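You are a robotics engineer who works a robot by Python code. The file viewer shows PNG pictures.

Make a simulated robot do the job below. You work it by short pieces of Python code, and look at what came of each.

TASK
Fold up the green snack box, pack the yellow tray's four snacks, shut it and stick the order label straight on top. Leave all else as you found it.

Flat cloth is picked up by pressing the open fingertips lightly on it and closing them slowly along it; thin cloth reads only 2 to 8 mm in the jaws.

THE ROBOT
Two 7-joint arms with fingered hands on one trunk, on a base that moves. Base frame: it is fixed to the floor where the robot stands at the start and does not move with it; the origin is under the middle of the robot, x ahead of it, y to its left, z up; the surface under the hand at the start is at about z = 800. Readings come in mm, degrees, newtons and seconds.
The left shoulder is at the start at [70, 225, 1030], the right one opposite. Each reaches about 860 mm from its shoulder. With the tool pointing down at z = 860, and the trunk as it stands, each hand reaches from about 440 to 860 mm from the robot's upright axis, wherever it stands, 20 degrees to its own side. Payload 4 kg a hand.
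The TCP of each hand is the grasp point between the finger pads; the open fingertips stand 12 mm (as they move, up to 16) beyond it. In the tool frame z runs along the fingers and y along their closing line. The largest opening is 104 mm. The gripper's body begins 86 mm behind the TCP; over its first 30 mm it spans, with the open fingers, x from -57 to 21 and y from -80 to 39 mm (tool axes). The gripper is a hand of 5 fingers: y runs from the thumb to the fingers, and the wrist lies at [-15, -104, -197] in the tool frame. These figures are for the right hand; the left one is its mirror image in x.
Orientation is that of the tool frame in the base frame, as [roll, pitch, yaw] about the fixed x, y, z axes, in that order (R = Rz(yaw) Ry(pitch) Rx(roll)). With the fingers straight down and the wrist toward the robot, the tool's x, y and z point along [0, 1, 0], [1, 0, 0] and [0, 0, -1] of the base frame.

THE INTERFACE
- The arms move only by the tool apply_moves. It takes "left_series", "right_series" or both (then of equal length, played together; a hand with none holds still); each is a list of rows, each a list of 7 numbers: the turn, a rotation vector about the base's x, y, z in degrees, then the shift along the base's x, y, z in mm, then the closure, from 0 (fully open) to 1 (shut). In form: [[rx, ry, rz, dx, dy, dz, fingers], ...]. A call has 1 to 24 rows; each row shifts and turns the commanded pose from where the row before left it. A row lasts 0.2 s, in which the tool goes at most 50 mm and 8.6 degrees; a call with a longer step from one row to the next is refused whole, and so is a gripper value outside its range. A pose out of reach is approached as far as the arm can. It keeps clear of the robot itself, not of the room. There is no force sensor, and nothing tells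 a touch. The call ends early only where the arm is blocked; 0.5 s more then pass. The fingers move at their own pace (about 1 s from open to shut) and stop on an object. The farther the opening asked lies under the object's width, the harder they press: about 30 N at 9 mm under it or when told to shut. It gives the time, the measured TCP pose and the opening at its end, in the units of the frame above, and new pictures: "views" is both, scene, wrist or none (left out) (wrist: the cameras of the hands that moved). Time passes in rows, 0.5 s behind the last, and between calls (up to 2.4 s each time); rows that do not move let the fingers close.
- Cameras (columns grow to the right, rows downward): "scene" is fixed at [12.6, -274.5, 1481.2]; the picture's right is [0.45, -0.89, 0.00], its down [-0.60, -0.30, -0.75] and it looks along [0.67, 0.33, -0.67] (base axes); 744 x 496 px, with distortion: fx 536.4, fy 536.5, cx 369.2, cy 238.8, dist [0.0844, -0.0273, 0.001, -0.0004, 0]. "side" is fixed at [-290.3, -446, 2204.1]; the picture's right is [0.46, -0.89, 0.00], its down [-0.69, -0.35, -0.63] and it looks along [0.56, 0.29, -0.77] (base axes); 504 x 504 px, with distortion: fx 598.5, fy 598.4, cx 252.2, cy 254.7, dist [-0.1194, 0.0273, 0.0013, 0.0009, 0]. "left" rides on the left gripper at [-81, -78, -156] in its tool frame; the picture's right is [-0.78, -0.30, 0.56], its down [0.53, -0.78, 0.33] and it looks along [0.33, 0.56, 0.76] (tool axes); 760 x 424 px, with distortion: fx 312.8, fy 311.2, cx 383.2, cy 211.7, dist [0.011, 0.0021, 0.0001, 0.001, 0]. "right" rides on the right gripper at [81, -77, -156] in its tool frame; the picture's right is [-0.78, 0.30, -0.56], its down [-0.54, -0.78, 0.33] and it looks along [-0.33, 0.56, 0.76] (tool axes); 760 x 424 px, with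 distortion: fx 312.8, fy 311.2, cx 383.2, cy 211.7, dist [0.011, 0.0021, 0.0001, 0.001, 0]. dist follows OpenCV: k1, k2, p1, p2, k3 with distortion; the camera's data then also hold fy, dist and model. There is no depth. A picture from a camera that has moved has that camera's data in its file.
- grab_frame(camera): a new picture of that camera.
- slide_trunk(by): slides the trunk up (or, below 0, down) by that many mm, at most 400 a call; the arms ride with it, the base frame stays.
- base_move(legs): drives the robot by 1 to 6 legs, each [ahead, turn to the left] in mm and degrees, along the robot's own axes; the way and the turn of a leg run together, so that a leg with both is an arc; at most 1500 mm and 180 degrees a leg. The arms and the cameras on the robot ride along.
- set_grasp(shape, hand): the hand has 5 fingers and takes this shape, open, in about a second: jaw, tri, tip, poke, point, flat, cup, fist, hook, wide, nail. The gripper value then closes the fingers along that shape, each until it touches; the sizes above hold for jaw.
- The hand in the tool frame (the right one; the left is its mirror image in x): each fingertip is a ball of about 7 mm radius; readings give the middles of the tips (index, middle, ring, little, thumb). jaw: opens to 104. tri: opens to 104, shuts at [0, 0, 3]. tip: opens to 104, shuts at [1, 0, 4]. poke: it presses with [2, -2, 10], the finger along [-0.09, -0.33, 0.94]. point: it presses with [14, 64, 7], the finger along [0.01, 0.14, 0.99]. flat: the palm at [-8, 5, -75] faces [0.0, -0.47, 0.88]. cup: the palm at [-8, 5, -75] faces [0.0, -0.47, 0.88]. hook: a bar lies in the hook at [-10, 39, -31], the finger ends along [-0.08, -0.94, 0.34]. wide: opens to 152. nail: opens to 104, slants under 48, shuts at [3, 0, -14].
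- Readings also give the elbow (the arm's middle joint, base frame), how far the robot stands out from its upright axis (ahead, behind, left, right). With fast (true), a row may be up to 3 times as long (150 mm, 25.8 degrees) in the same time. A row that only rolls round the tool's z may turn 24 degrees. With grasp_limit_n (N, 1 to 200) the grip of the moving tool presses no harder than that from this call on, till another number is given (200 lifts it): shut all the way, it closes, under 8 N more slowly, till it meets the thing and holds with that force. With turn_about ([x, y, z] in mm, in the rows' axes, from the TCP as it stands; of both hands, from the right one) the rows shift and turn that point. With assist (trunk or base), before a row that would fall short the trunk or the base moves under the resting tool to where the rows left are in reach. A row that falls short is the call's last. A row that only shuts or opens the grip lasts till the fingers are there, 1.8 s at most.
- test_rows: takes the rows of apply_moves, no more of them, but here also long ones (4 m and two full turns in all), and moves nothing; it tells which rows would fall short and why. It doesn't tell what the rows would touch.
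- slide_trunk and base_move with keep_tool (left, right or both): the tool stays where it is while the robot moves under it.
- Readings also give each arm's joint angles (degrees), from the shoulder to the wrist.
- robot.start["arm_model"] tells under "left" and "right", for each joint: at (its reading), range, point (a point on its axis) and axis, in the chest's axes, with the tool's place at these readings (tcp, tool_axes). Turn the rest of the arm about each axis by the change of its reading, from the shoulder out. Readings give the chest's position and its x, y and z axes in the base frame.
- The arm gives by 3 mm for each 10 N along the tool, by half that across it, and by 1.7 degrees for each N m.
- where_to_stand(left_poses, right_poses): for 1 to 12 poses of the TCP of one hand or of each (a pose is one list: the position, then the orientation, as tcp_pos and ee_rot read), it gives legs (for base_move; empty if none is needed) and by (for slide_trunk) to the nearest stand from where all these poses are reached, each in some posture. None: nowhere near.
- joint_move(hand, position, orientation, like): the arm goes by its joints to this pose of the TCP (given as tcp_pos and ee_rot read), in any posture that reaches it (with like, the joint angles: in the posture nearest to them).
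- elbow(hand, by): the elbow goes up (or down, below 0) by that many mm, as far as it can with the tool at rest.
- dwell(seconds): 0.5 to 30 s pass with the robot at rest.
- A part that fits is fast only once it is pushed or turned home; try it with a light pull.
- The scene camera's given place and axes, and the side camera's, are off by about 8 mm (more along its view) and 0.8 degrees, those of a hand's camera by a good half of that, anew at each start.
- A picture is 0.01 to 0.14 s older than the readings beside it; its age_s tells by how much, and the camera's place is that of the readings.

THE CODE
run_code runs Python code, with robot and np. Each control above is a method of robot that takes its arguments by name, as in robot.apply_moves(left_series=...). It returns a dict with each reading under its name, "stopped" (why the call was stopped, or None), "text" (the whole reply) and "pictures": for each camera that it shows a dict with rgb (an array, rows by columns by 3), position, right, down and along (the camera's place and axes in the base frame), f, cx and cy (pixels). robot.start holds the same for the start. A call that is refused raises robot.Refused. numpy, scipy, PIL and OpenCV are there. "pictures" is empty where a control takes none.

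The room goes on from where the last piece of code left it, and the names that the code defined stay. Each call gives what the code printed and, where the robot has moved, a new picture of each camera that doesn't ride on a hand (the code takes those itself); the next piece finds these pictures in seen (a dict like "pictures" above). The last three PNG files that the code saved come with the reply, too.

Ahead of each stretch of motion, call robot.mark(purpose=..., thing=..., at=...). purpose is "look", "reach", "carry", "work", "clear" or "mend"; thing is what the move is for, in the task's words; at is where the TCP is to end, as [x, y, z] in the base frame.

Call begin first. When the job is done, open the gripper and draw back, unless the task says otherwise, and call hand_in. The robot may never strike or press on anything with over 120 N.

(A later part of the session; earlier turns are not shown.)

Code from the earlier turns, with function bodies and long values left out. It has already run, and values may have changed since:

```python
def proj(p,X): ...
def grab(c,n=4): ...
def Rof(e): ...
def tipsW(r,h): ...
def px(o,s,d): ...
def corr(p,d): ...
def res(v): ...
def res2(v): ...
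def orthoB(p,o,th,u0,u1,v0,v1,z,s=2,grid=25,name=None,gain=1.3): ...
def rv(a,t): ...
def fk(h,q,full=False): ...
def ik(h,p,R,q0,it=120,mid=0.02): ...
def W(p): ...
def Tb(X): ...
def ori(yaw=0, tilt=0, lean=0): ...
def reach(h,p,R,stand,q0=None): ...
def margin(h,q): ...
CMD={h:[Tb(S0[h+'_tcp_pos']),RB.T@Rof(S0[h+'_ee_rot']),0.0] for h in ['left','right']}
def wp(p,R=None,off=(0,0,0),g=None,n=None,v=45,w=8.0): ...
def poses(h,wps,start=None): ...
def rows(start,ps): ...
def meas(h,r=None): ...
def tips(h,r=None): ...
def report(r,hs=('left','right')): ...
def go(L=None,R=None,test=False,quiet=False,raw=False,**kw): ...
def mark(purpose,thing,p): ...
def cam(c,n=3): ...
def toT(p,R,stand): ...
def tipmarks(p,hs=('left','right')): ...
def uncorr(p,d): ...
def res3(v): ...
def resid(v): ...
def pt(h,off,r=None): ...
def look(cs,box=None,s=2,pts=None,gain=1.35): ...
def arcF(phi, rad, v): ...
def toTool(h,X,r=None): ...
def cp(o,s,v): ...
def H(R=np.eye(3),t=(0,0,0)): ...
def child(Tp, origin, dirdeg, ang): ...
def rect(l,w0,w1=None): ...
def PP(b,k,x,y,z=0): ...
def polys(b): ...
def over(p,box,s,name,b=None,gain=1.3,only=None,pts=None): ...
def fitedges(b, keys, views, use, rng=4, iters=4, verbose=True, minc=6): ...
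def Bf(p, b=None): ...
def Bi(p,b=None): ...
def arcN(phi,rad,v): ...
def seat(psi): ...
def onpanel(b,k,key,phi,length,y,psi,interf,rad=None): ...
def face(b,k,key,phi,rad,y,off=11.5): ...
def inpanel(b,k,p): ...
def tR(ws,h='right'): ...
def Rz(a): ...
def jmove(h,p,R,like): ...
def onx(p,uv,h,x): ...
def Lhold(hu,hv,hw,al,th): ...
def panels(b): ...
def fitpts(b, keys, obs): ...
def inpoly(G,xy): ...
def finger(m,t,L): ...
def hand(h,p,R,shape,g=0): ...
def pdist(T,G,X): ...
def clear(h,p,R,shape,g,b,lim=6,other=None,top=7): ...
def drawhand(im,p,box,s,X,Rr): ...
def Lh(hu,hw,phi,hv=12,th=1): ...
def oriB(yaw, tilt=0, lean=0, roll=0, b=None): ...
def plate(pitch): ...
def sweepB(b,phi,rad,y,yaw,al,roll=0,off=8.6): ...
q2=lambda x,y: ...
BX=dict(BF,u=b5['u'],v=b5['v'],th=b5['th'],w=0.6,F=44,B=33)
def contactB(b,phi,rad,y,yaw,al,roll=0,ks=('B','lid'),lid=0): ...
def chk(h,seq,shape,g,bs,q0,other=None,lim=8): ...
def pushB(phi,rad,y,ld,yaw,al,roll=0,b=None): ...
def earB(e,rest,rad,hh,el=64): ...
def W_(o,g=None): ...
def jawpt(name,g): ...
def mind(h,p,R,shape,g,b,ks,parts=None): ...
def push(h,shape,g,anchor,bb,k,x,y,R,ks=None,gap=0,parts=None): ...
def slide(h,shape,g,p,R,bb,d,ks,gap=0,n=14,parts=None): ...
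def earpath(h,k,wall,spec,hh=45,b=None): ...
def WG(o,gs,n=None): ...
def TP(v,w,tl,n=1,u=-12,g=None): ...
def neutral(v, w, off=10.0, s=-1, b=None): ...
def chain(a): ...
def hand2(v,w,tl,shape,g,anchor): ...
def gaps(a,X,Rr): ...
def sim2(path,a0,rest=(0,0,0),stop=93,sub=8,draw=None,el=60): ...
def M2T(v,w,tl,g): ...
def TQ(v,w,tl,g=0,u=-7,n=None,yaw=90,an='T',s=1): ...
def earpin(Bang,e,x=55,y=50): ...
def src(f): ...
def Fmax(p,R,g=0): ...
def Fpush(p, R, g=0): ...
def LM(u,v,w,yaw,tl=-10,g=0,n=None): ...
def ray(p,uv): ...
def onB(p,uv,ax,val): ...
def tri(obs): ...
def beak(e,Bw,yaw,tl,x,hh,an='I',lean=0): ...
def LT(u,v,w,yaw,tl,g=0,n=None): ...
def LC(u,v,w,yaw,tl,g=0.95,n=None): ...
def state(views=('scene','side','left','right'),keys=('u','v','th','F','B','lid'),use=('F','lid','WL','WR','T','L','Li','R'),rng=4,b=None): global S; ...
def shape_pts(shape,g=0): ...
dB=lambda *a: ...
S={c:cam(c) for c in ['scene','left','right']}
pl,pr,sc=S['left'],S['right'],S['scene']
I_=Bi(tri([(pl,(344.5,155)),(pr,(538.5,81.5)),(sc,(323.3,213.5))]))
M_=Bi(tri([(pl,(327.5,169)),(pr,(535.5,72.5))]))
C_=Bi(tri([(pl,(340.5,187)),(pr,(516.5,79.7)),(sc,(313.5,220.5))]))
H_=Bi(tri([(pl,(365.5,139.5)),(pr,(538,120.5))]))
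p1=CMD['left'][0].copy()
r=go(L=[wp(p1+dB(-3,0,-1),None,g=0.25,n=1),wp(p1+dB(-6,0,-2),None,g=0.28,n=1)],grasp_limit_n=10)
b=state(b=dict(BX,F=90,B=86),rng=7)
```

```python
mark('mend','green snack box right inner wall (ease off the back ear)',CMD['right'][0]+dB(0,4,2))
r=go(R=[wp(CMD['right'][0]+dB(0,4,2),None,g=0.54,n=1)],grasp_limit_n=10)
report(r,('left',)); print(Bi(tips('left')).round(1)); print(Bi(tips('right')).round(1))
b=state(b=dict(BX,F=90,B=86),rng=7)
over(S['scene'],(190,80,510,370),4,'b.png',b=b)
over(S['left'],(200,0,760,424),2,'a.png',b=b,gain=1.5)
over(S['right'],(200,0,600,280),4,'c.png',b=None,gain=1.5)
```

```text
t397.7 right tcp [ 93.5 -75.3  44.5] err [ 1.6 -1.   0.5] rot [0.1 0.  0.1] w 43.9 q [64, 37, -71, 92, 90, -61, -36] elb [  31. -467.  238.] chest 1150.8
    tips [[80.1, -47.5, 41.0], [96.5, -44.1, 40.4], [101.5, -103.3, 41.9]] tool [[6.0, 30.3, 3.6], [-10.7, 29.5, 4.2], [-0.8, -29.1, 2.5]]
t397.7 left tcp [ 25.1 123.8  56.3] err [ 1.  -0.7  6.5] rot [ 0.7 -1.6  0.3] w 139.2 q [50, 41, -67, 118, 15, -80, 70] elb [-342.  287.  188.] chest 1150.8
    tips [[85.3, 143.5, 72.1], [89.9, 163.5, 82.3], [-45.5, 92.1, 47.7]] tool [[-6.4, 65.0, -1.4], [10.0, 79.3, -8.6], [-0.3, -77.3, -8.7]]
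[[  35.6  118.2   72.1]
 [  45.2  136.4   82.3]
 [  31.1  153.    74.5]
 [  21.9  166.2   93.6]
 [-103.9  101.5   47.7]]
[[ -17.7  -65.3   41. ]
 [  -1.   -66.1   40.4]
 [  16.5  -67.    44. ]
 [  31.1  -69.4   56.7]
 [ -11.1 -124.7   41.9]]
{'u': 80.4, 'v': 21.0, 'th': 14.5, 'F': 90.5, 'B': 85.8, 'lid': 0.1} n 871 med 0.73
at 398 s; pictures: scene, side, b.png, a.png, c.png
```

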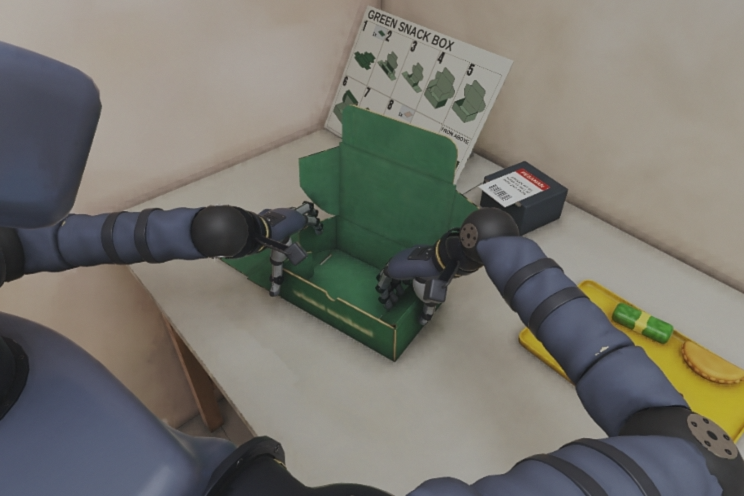

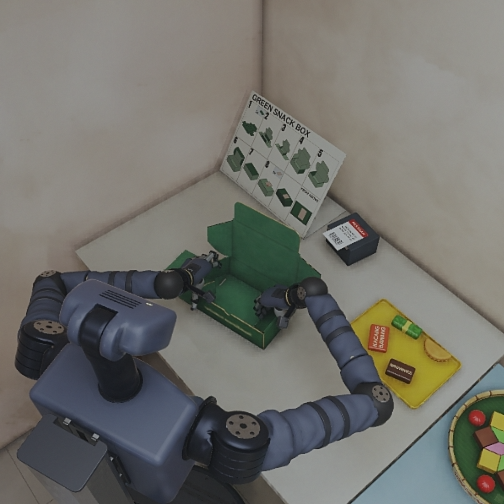

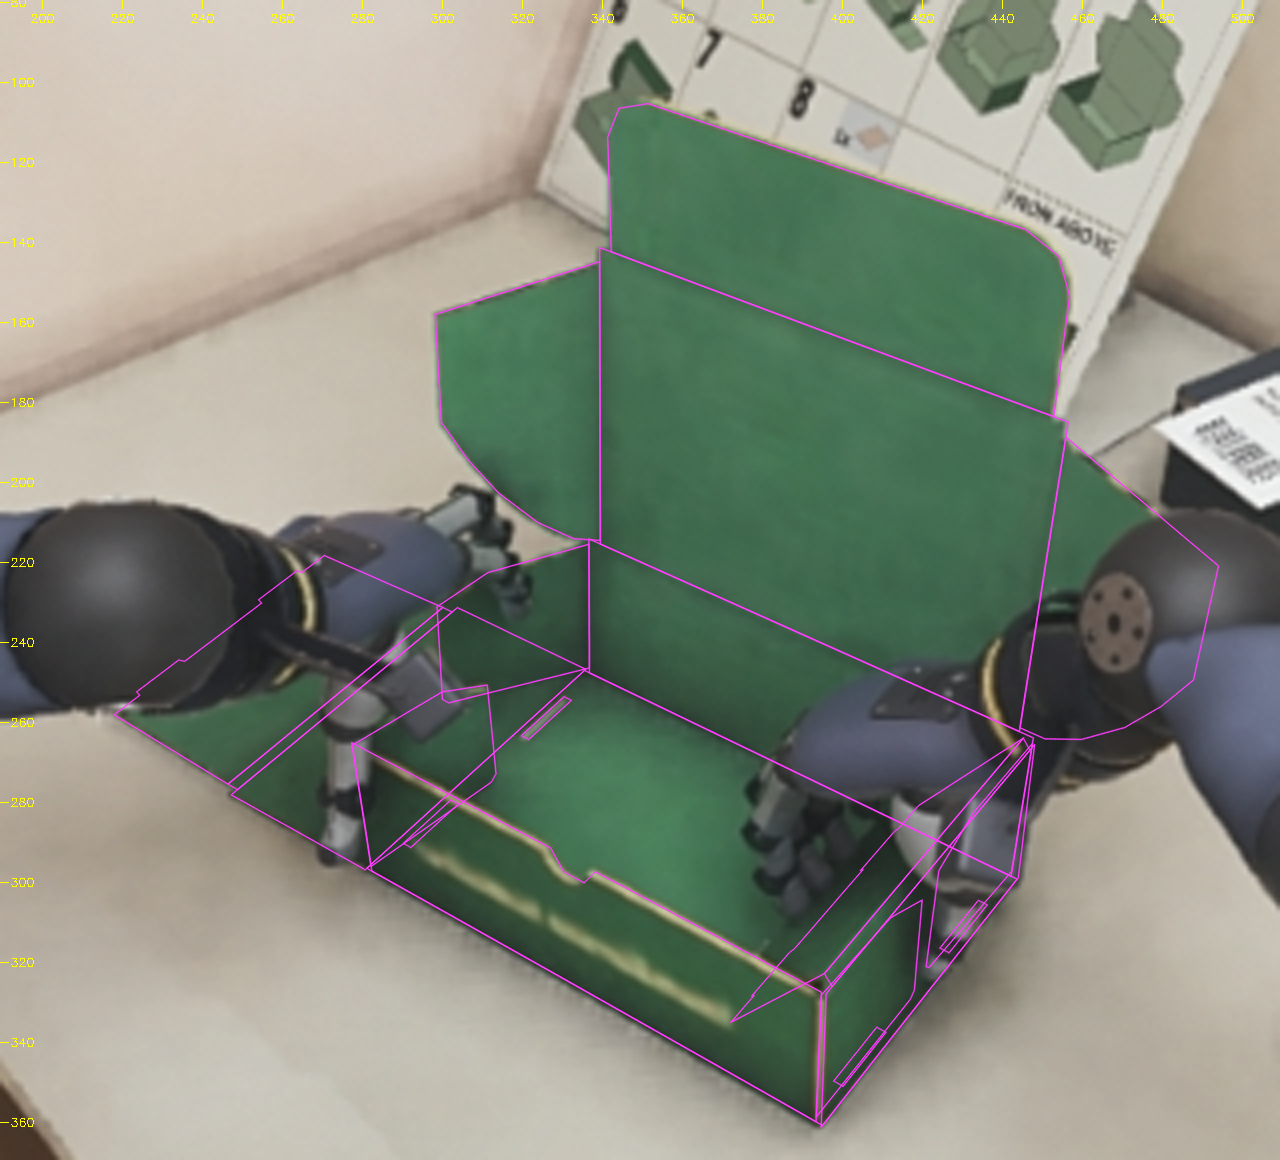

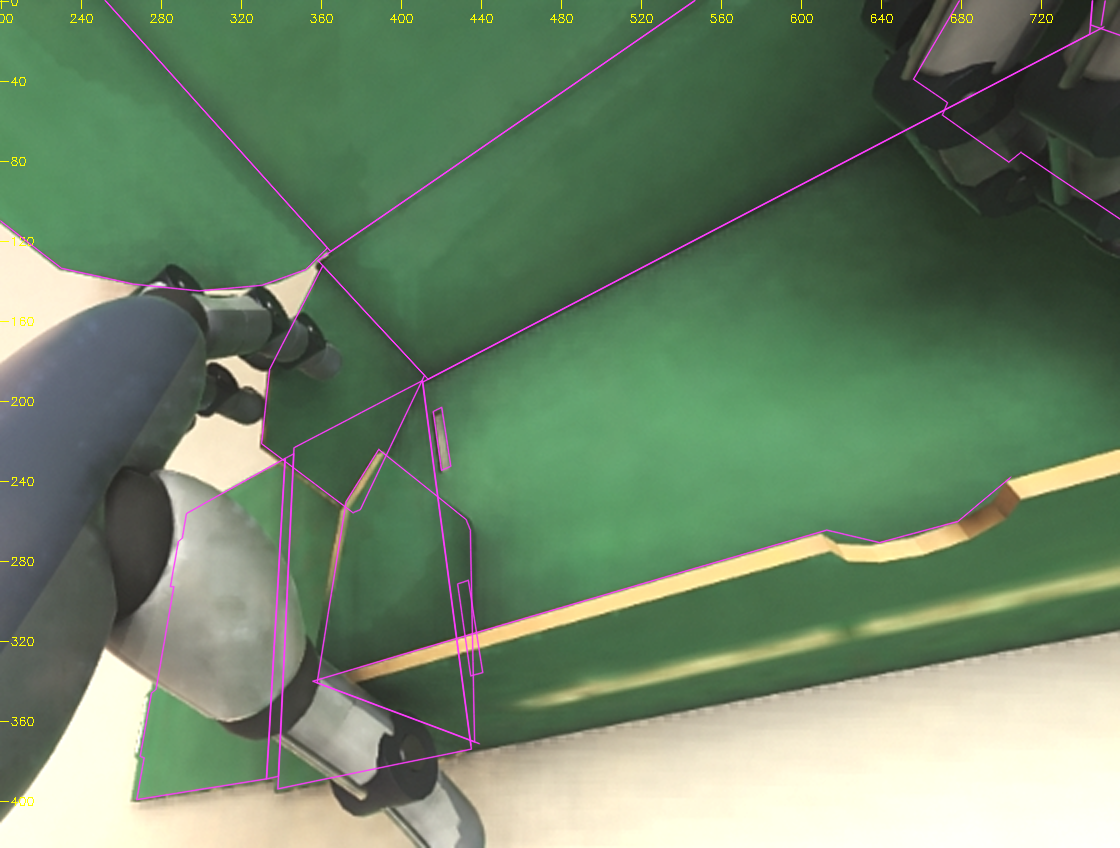

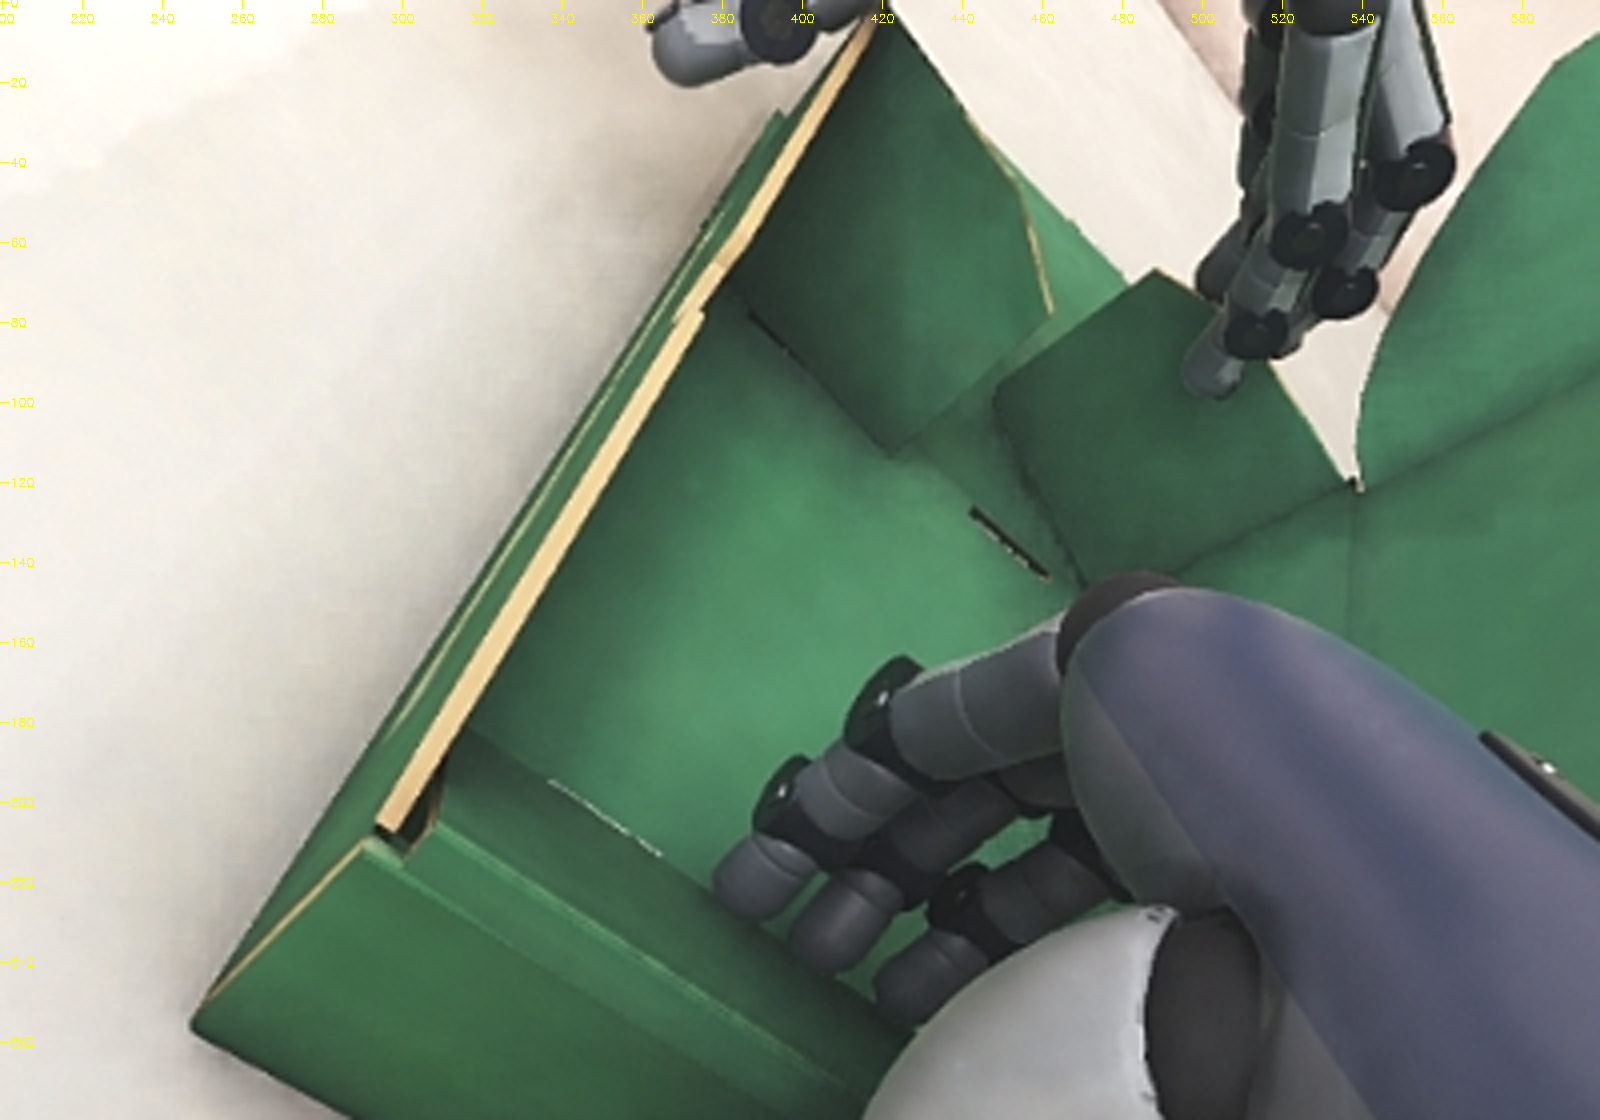

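```python
BX.update(u=80.4,v=21.0,th=14.5,F=90,B=86,lid=0)
c=Bi(CMD['right'][0]); print(c)
Rq=oriB(90,0)
mark('work','green snack box right inner wall (press against the ears)',Bf((c[0],-114,28)))
r=go(L=[wp(CMD['left'][0]+dB(-2.5,0,-0.5),None,n=1)],R=[wp(CMD['right'][0],None,n=1),wp(Bf((c[0],-100,38)),Rq,g=0.66,n=1),wp(Bf((c[0],-105,33)),Rq,g=0.76,n=1)],grasp_limit_n=10)
print(Bi(tips('right')).round(1))
b=state(b=dict(BX,B=88,Rs=60,Ri=105),rng=5)
over(S['scene'],(290,180,480,370),6,'b.png',b=None)
over(S['right'],(220,100,520,330),4,'c.png',b=None,gain=1.5)
```

```text
[-12.7162168 -95.1586507  44.       ]
t399.0 left tcp [ 20.9 123.   55.2] err [-0.7 -0.7  5.9] rot [ 0.5 -1.5  0.4] w 139.1 q [50, 41, -67, 119, 15, -81, 70] elb [-342.  287.  186.] chest 1150.8
    tips [[81.1, 143.0, 70.8], [85.7, 164.8, 81.0], [-49.6, 91.2, 46.8]] tool [[-6.4, 65.0, -1.4], [11.6, 80.0, -8.6], [-0.3, -77.3, -8.7]]
t399.0 right tcp [ 94.9 -84.   32.8] err [ 0.5 -0.1 -0.2] rot [0.1 0.  0.2] w 38.1 q [62, 38, -71, 92, 90, -60, -38] elb [  25. -471.  231.] chest 1150.8
    tips [[81.8, -59.6, 28.3], [99.5, -54.5, 28.9], [100.3, -105.3, 30.8]] tool [[6.5, 26.9, 4.5], [-11.9, 27.4, 3.9], [0.2, -22.0, 2.0]]
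[[ -18.8  -78.4   28.3]
 [  -0.4  -77.8   28.9]
 [  15.7  -80.    31.6]
 [  29.8  -79.2   45.2]
 [ -12.4 -127.3   30.8]]
{'u': 80.8, 'v': 20.2, 'th': 14.2, 'F': 89.4, 'B': 90.0, 'lid': -1.6} n 812 med 0.51
at 399 s; pictures: scene, side, b.png, c.png
```

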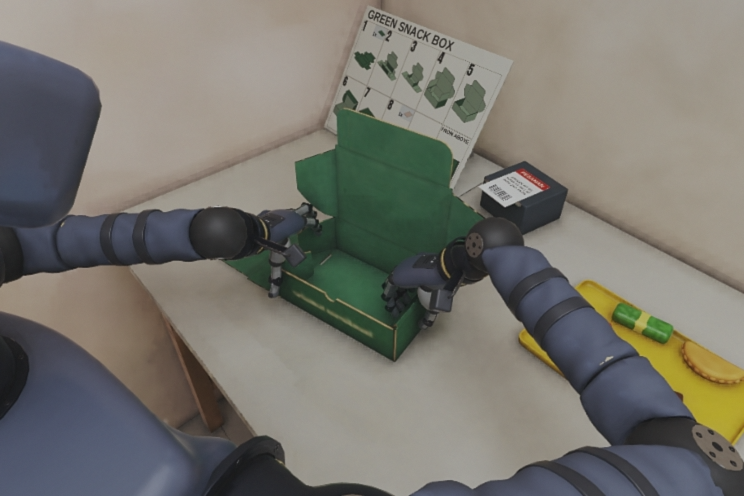

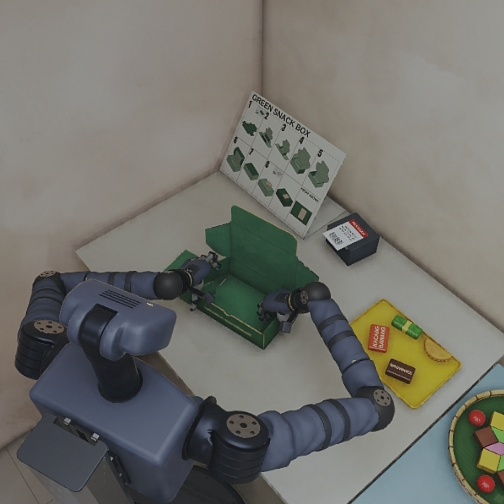

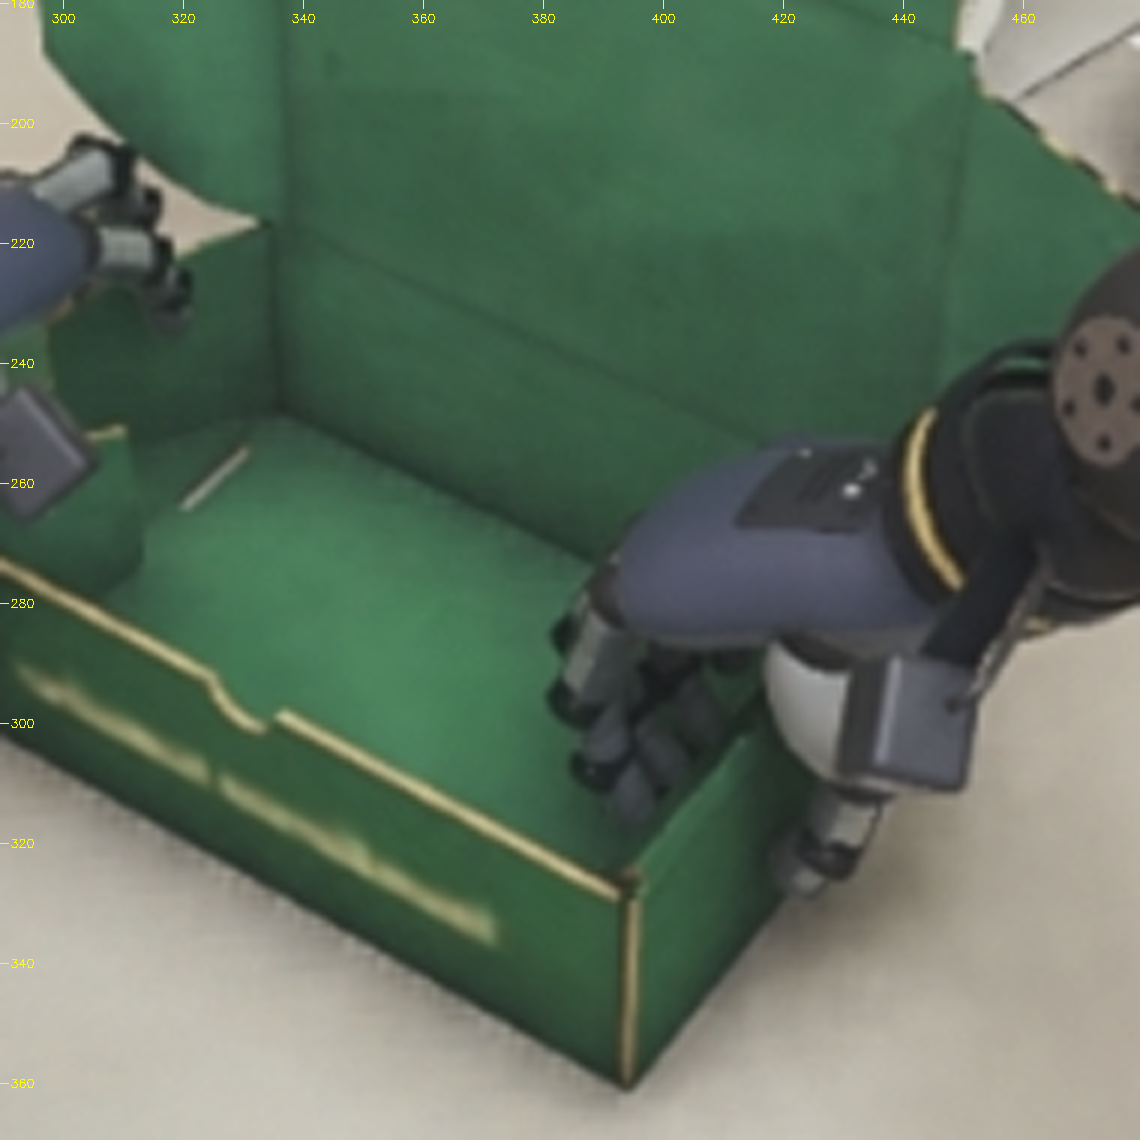

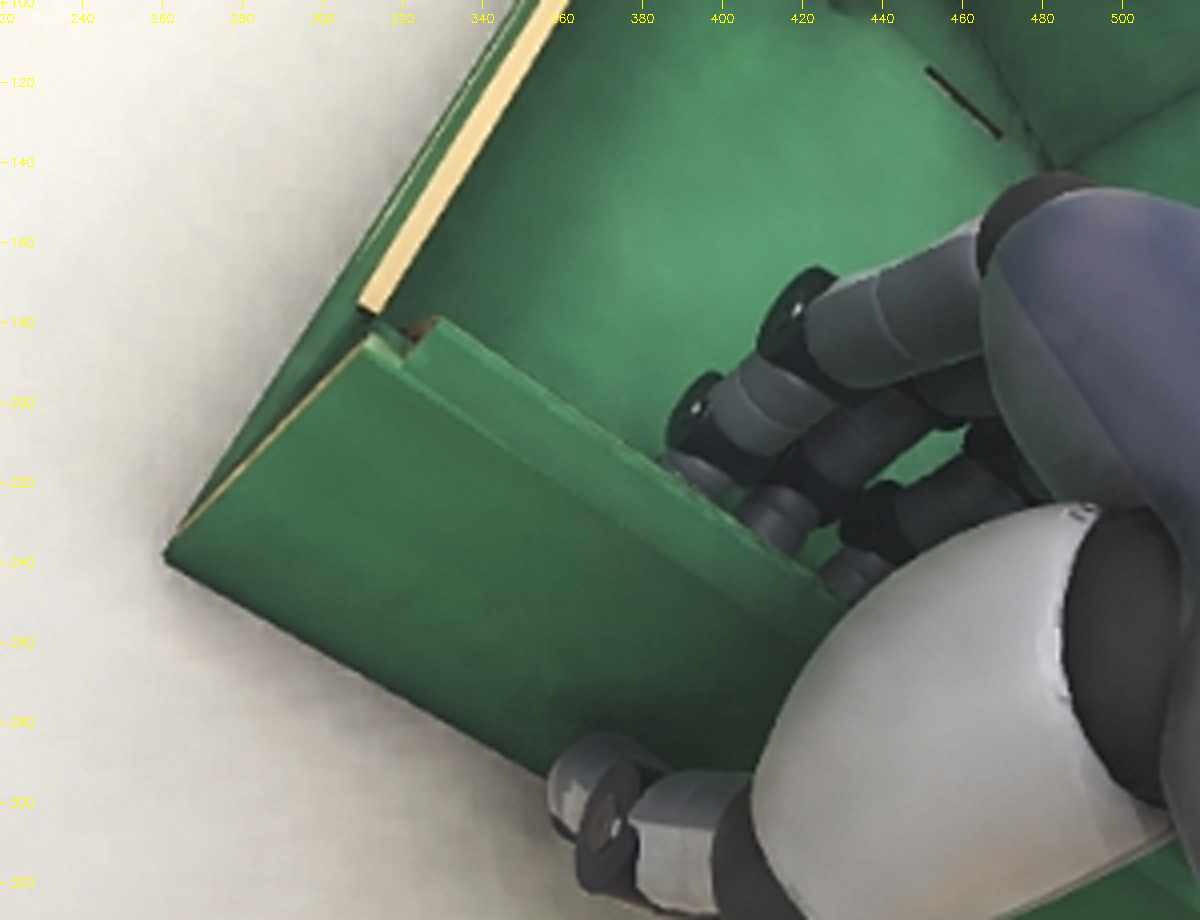

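```python
r=go(R=[wp(Bf((c[0],-108.5,30.5)),Rq,g=0.88,n=1),wp(Bf((c[0],-112,28)),Rq,g=1.0,n=1)],grasp_limit_n=18)
print(Bi(tips('right')).round(1)); report(r,('left',))
b=state(b=dict(BX,B=89,Rs=70,Ri=105),rng=5)
over(S['scene'],(290,180,480,370),6,'b.png',b=None)
over(S['right'],(220,100,520,330),4,'c.png',b=None,gain=1.5)
over(S['left'],(560,0,760,260),4,'a.png',b=None,gain=2.5)
```

```text
t399.9 right tcp [ 97.3 -89.4  28.1] err [1.1 1.2 0.1] rot [ 0.1 -0.1  0.2] w 30.4 q [62, 39, -71, 92, 90, -60, -38] elb [  22. -476.  231.] chest 1150.8
    tips [[86.2, -69.6, 25.3], [102.3, -65.5, 25.0], [100.5, -104.1, 26.9]] tool [[5.7, 22.0, 2.8], [-10.9, 21.8, 3.2], [0.6, -15.0, 1.2]]
[[ -17.1  -89.1   25.3]
 [  -0.5  -89.3   25. ]
 [  16.8  -88.1   27.5]
 [  31.5  -90.    40.1]
 [ -11.9 -126.1   26.9]]
t399.9 left tcp [ 21.1 123.   55.1] err [-0.5 -0.7  5.8] rot [ 0.5 -1.5  0.4] w 139.1 q [50, 41, -67, 118, 15, -81, 70] elb [-342.  287.  186.] chest 1150.8
    tips [[81.4, 143.0, 70.7], [85.9, 164.8, 80.9], [-49.4, 91.2, 46.7]] tool [[-6.4, 65.0, -1.4], [11.6, 80.0, -8.6], [-0.3, -77.3, -8.7]]
{'u': 81.6, 'v': 20.8, 'th': 14.5, 'F': 89.5, 'B': 89.3, 'lid': -0.3} n 792 med 0.51
at 401 s; pictures: scene, side, b.png, c.png, a.png
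```

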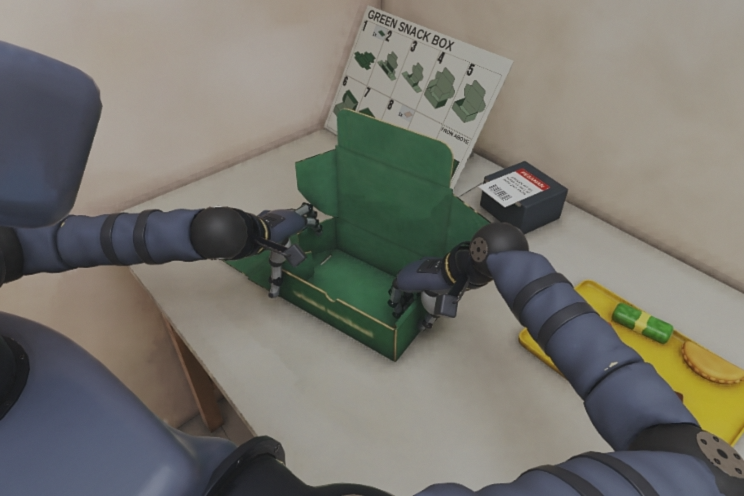

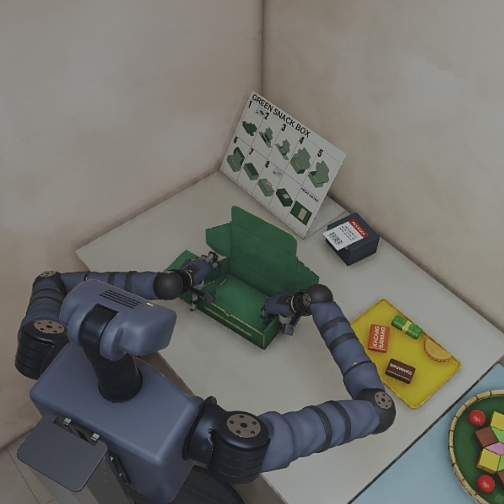

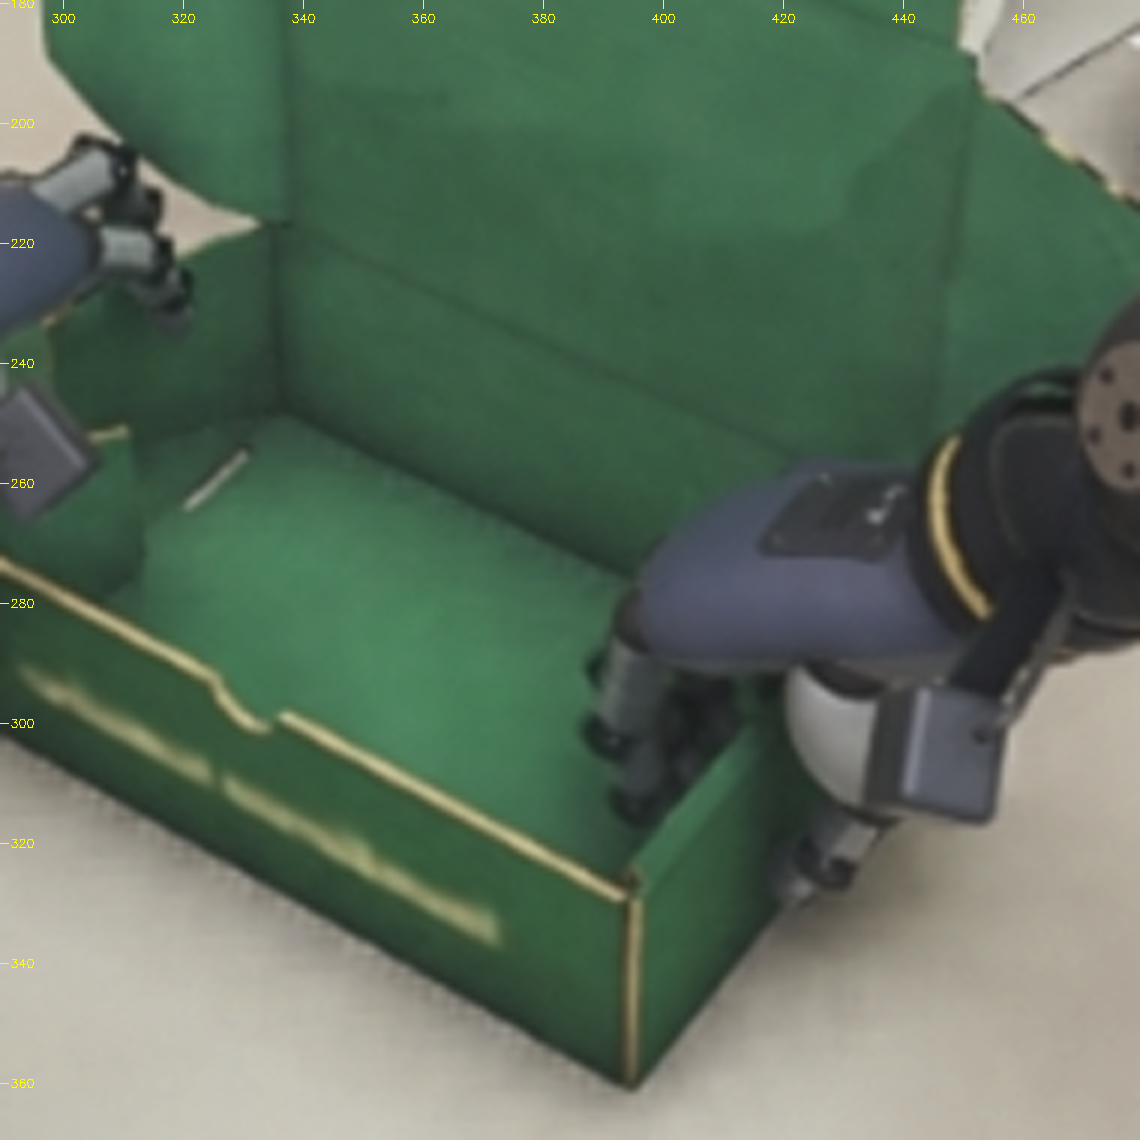

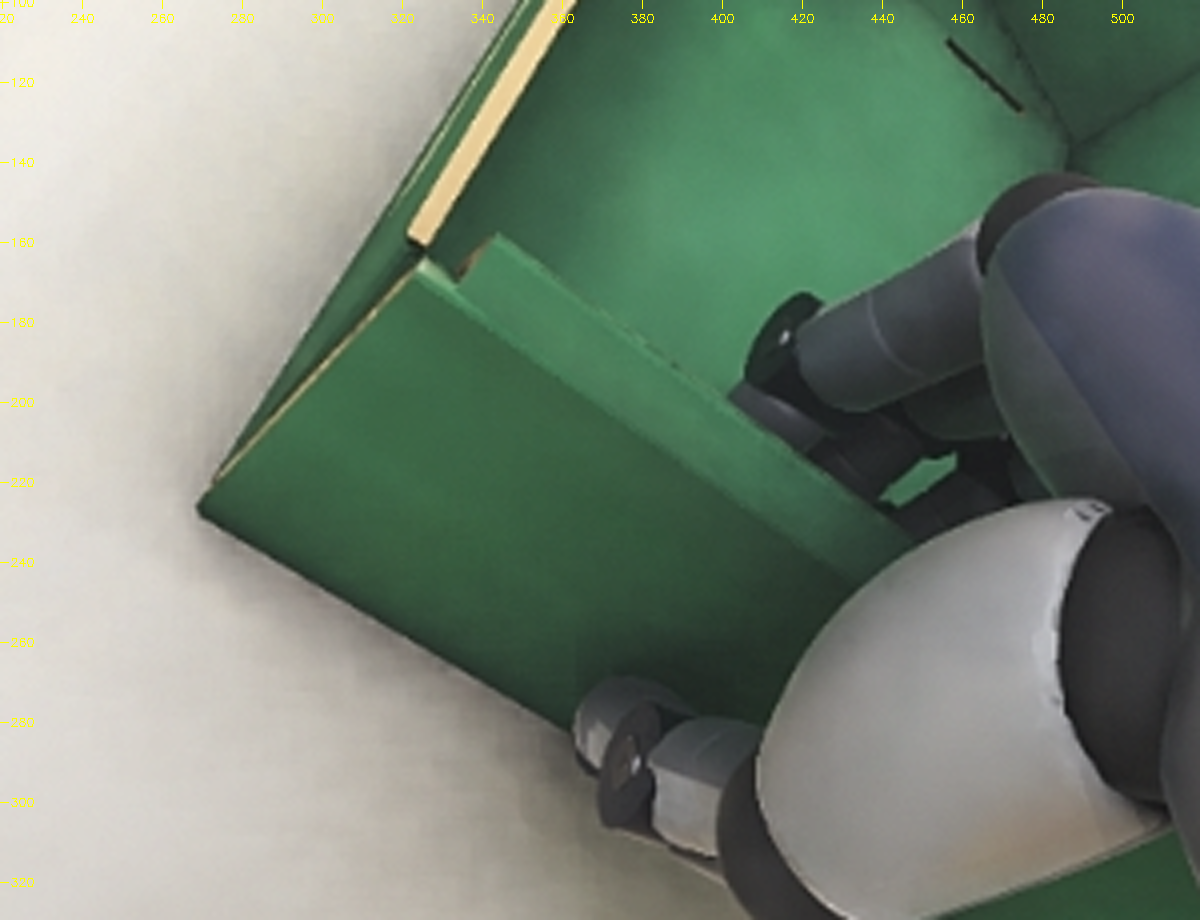

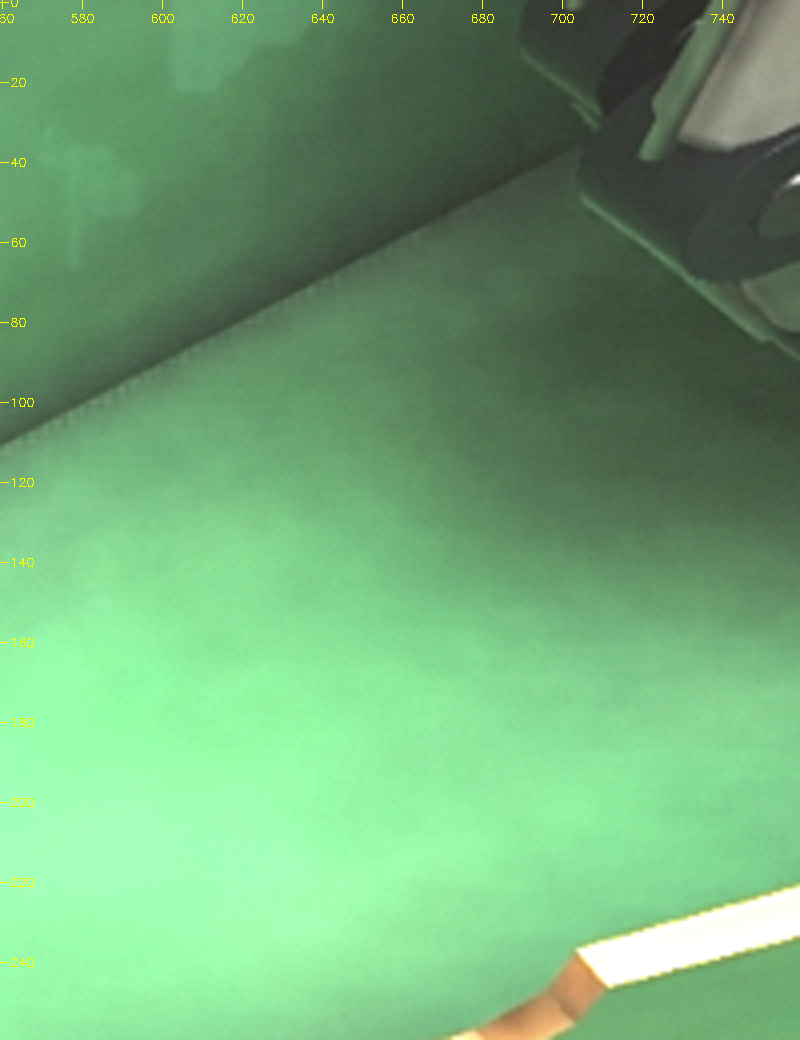

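```python
r=robot.grab_frame(camera='right'); print([k for k in r if k!='pictures'][:30]); print(r['text'][:800])
```

```text
['stopped', 'text', 'taken']
taken
at 401 s; pictures: none, as the robot has not moved
```

```python
r=go(R=[wp(Bf((c[0],-114,27)),Rq,g=1.0,n=1),wp(Bf((c[0],-114,27)),Rq,g=1.0,n=2)],grasp_limit_n=22)
print(Bi(tips('right')).round(1)); print(r['text'][:200])
b=state(b=dict(BX,B=89,Rs=80,Ri=100),rng=5)
over(S['scene'],(350,240,480,370),8,'b.png',b=None)
over(S['right'],(240,110,480,330),5,'c.png',b=None,gain=1.5)
```

```text
t401.7 right tcp [ 97.5 -93.7  27. ] err [ 0.8 -1.1  0. ] rot [0.  0.  0.2] w 20.7 q [62, 40, -71, 92, 91, -60, -39] elb [  23. -479.  230.] chest 1150.8
    tips [[88.9, -78.6, 23.9], [103.7, -74.6, 24.8], [100.4, -103.6, 27.4]] tool [[4.5, 16.8, 3.1], [-10.9, 16.9, 2.2], [-0.3, -10.3, -0.4]]
[[ -16.7  -98.5   23.9]
 [  -1.3  -98.4   24.8]
 [  14.9  -98.2   27. ]
 [  31.   -99.3   39.3]
 [ -11.9 -125.6   27.4]]
t: 401.7
left_tcp_pos: [543.3, 132.0, 856.1]
left_ee_rot: [167.4, 0.2, 90.6]
left_grip_width: 139.1
left_shape: wide
left_fingertips: [[-6.4, 65.0, -1.4], [11.6, 80.0, -8.6], [28.6, 66.6, -3.5], [43.2
{'u': 81.8, 'v': 19.2, 'th': 14.3, 'F': 89.4, 'B': 90.1, 'lid': -1.3} n 790 med 0.52
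at 402 s; pictures: scene, side, b.png, c.png
```

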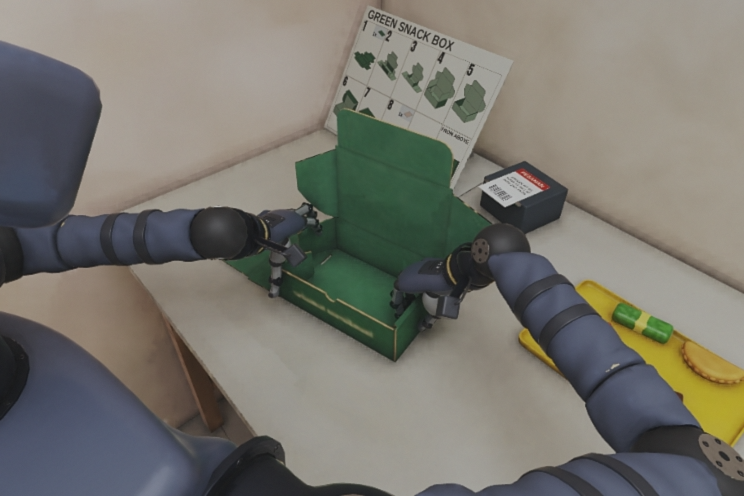

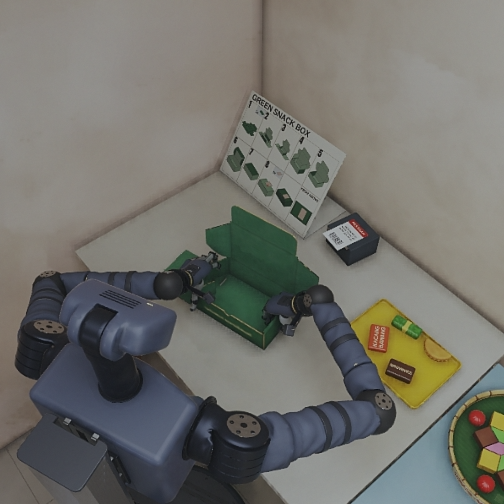

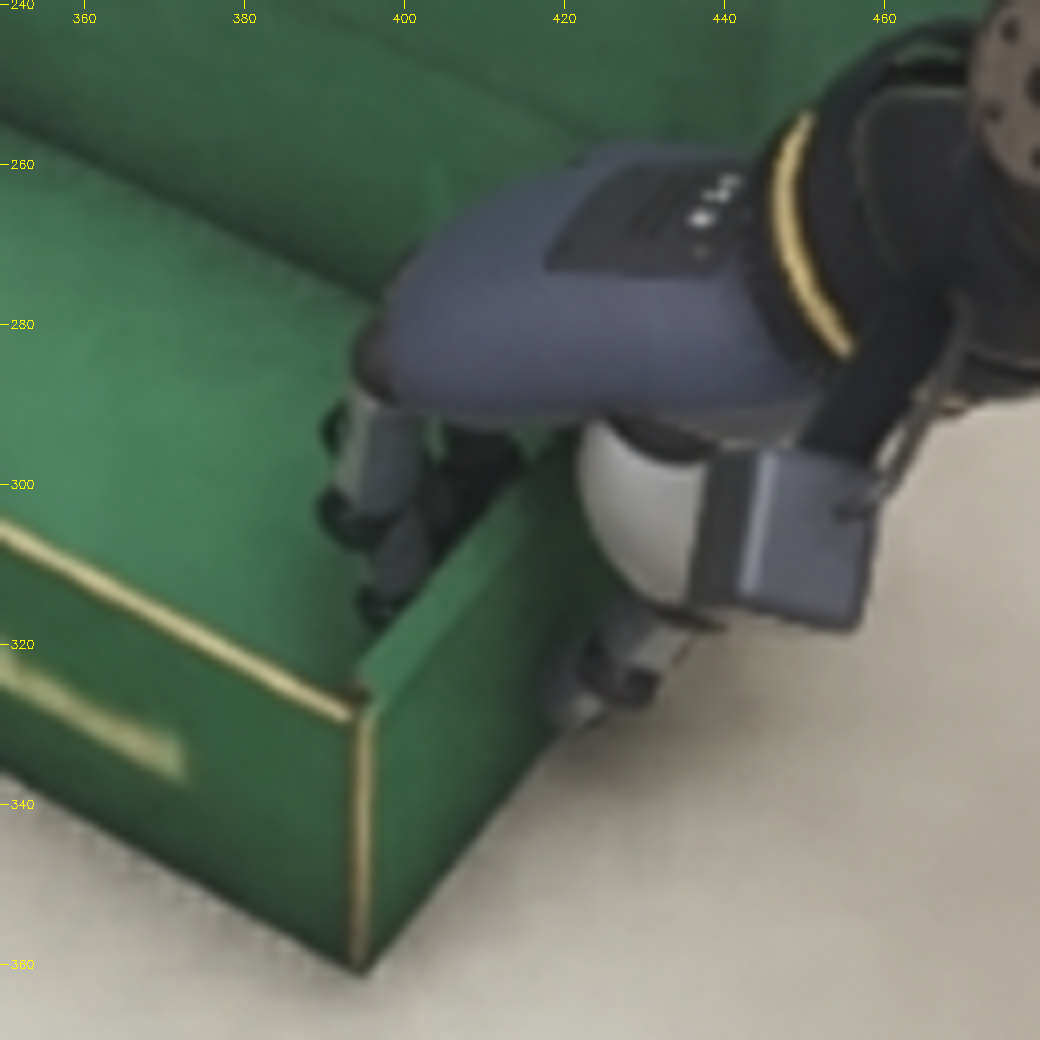

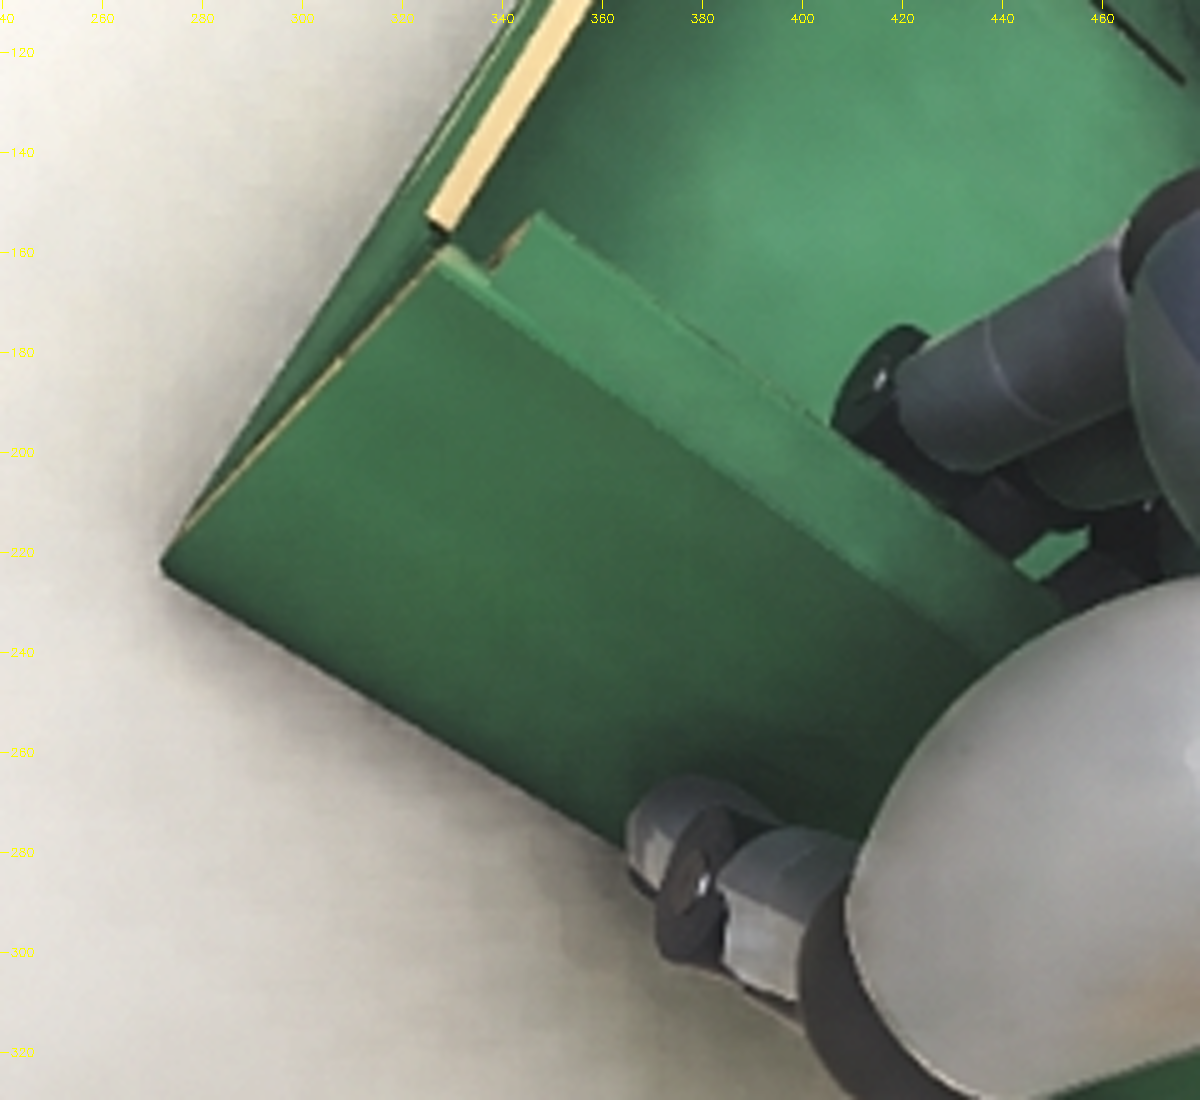

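```python
mark('work','green snack box right inner wall (tabs into slots)',Bf((c[0],-115,24)))
r=go(R=[wp(Bf((c[0],-116,25)),oriB(90,-2),g=1.0,n=1),wp(Bf((c[0],-116,23.5)),oriB(90,-4),g=1.0,n=2)],grasp_limit_n=35)
print(Bi(tips('right')).round(1)); print(r['text'])
b=state(b=dict(BX,B=89,Rs=80,Ri=100),rng=5)
over(S['scene'],(350,240,480,370),8,'b.png',b=None)
over(S['right'],(240,110,480,330),5,'c.png',b=None,gain=1.5)
```

```text
t402.8 right tcp [ 98.4 -95.9  24.3] err [ 1.3 -1.4  0.8] rot [ 0.2 -0.   0.2] w 15.1 q [63, 38, -72, 91, 88, -63, -36] elb [  27. -470.  233.] chest 1149.9
    tips [[93.0, -83.9, 22.1], [105.7, -80.9, 20.5], [99.4, -101.4, 25.7]] tool [[2.2, 13.1, 1.3], [-10.8, 12.9, 3.0], [0.5, -5.7, -1.0]]
[[ -14.1 -104.7   22.1]
 [  -1.1 -105.    20.5]
 [  15.3 -104.3   24.1]
 [  29.5 -104.4   36. ]
 [ -12.3 -123.3   25.7]]
t: 402.8
left_tcp_pos: [544.8, 131.0, 855.9]
left_ee_rot: [167.3, 0.2, 90.6]
left_grip_width: 132.6
left_shape: wide
left_fingertips: [[-6.8, 63.5, 0.0], [11.6, 80.0, -8.6], [27.4, 65.9, -2.4], [42.8, 63.4, -22.7], [0.3, -72.8, -5.6]]
left_joint angles: [49.9, 40.9, -67.3, 118.5, 15.1, -80.7, 70.3]
left_elbow: [274.9, 426.9, 987.1]
right_tcp_pos: [527.4, -99.4, 825.3]
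right_ee_rot: [-176.2, 0.1, 171.3]
right_grip_width: 15.1
right_shape: jaw
right_fingertips: [[2.2, 13.1, 1.3], [-10.8, 12.9, 3.0], [-27.2, 13.3, -0.6], [-41.4, 12.3, -12.5], [0.5, -5.7, -1.0]]
right_joint angles: [63.1, 38.4, -72.5, 91.2, 88.1, -62.6, -36.3]
right_elbow: [313.8, -414.6, 1033.7]
right joints allow a turn about the tool's z of: [190.0, -140.0]
trunk travel left (down, up): [-645.0, 295.0]
robot x, y, heading: [-1.1, 2.5, -0.2]
stands out: [630.0, 270.0, 500.0, 492.0]
chest position: [-1.2, -0.1, 1149.9]
chest axes: [[1.0, -0.0005, 0.0019], [0.0004, 1.0, 0.0006], [-0.0019, -0.0006, 1.0]]
{'u': 81.0, 'v': 20.3, 'th': 14.2, 'F': 90.0, 'B': 88.8, 'lid': 0.4} n 762 med 0.5
at 404 s; pictures: scene, side, b.png, c.png
```

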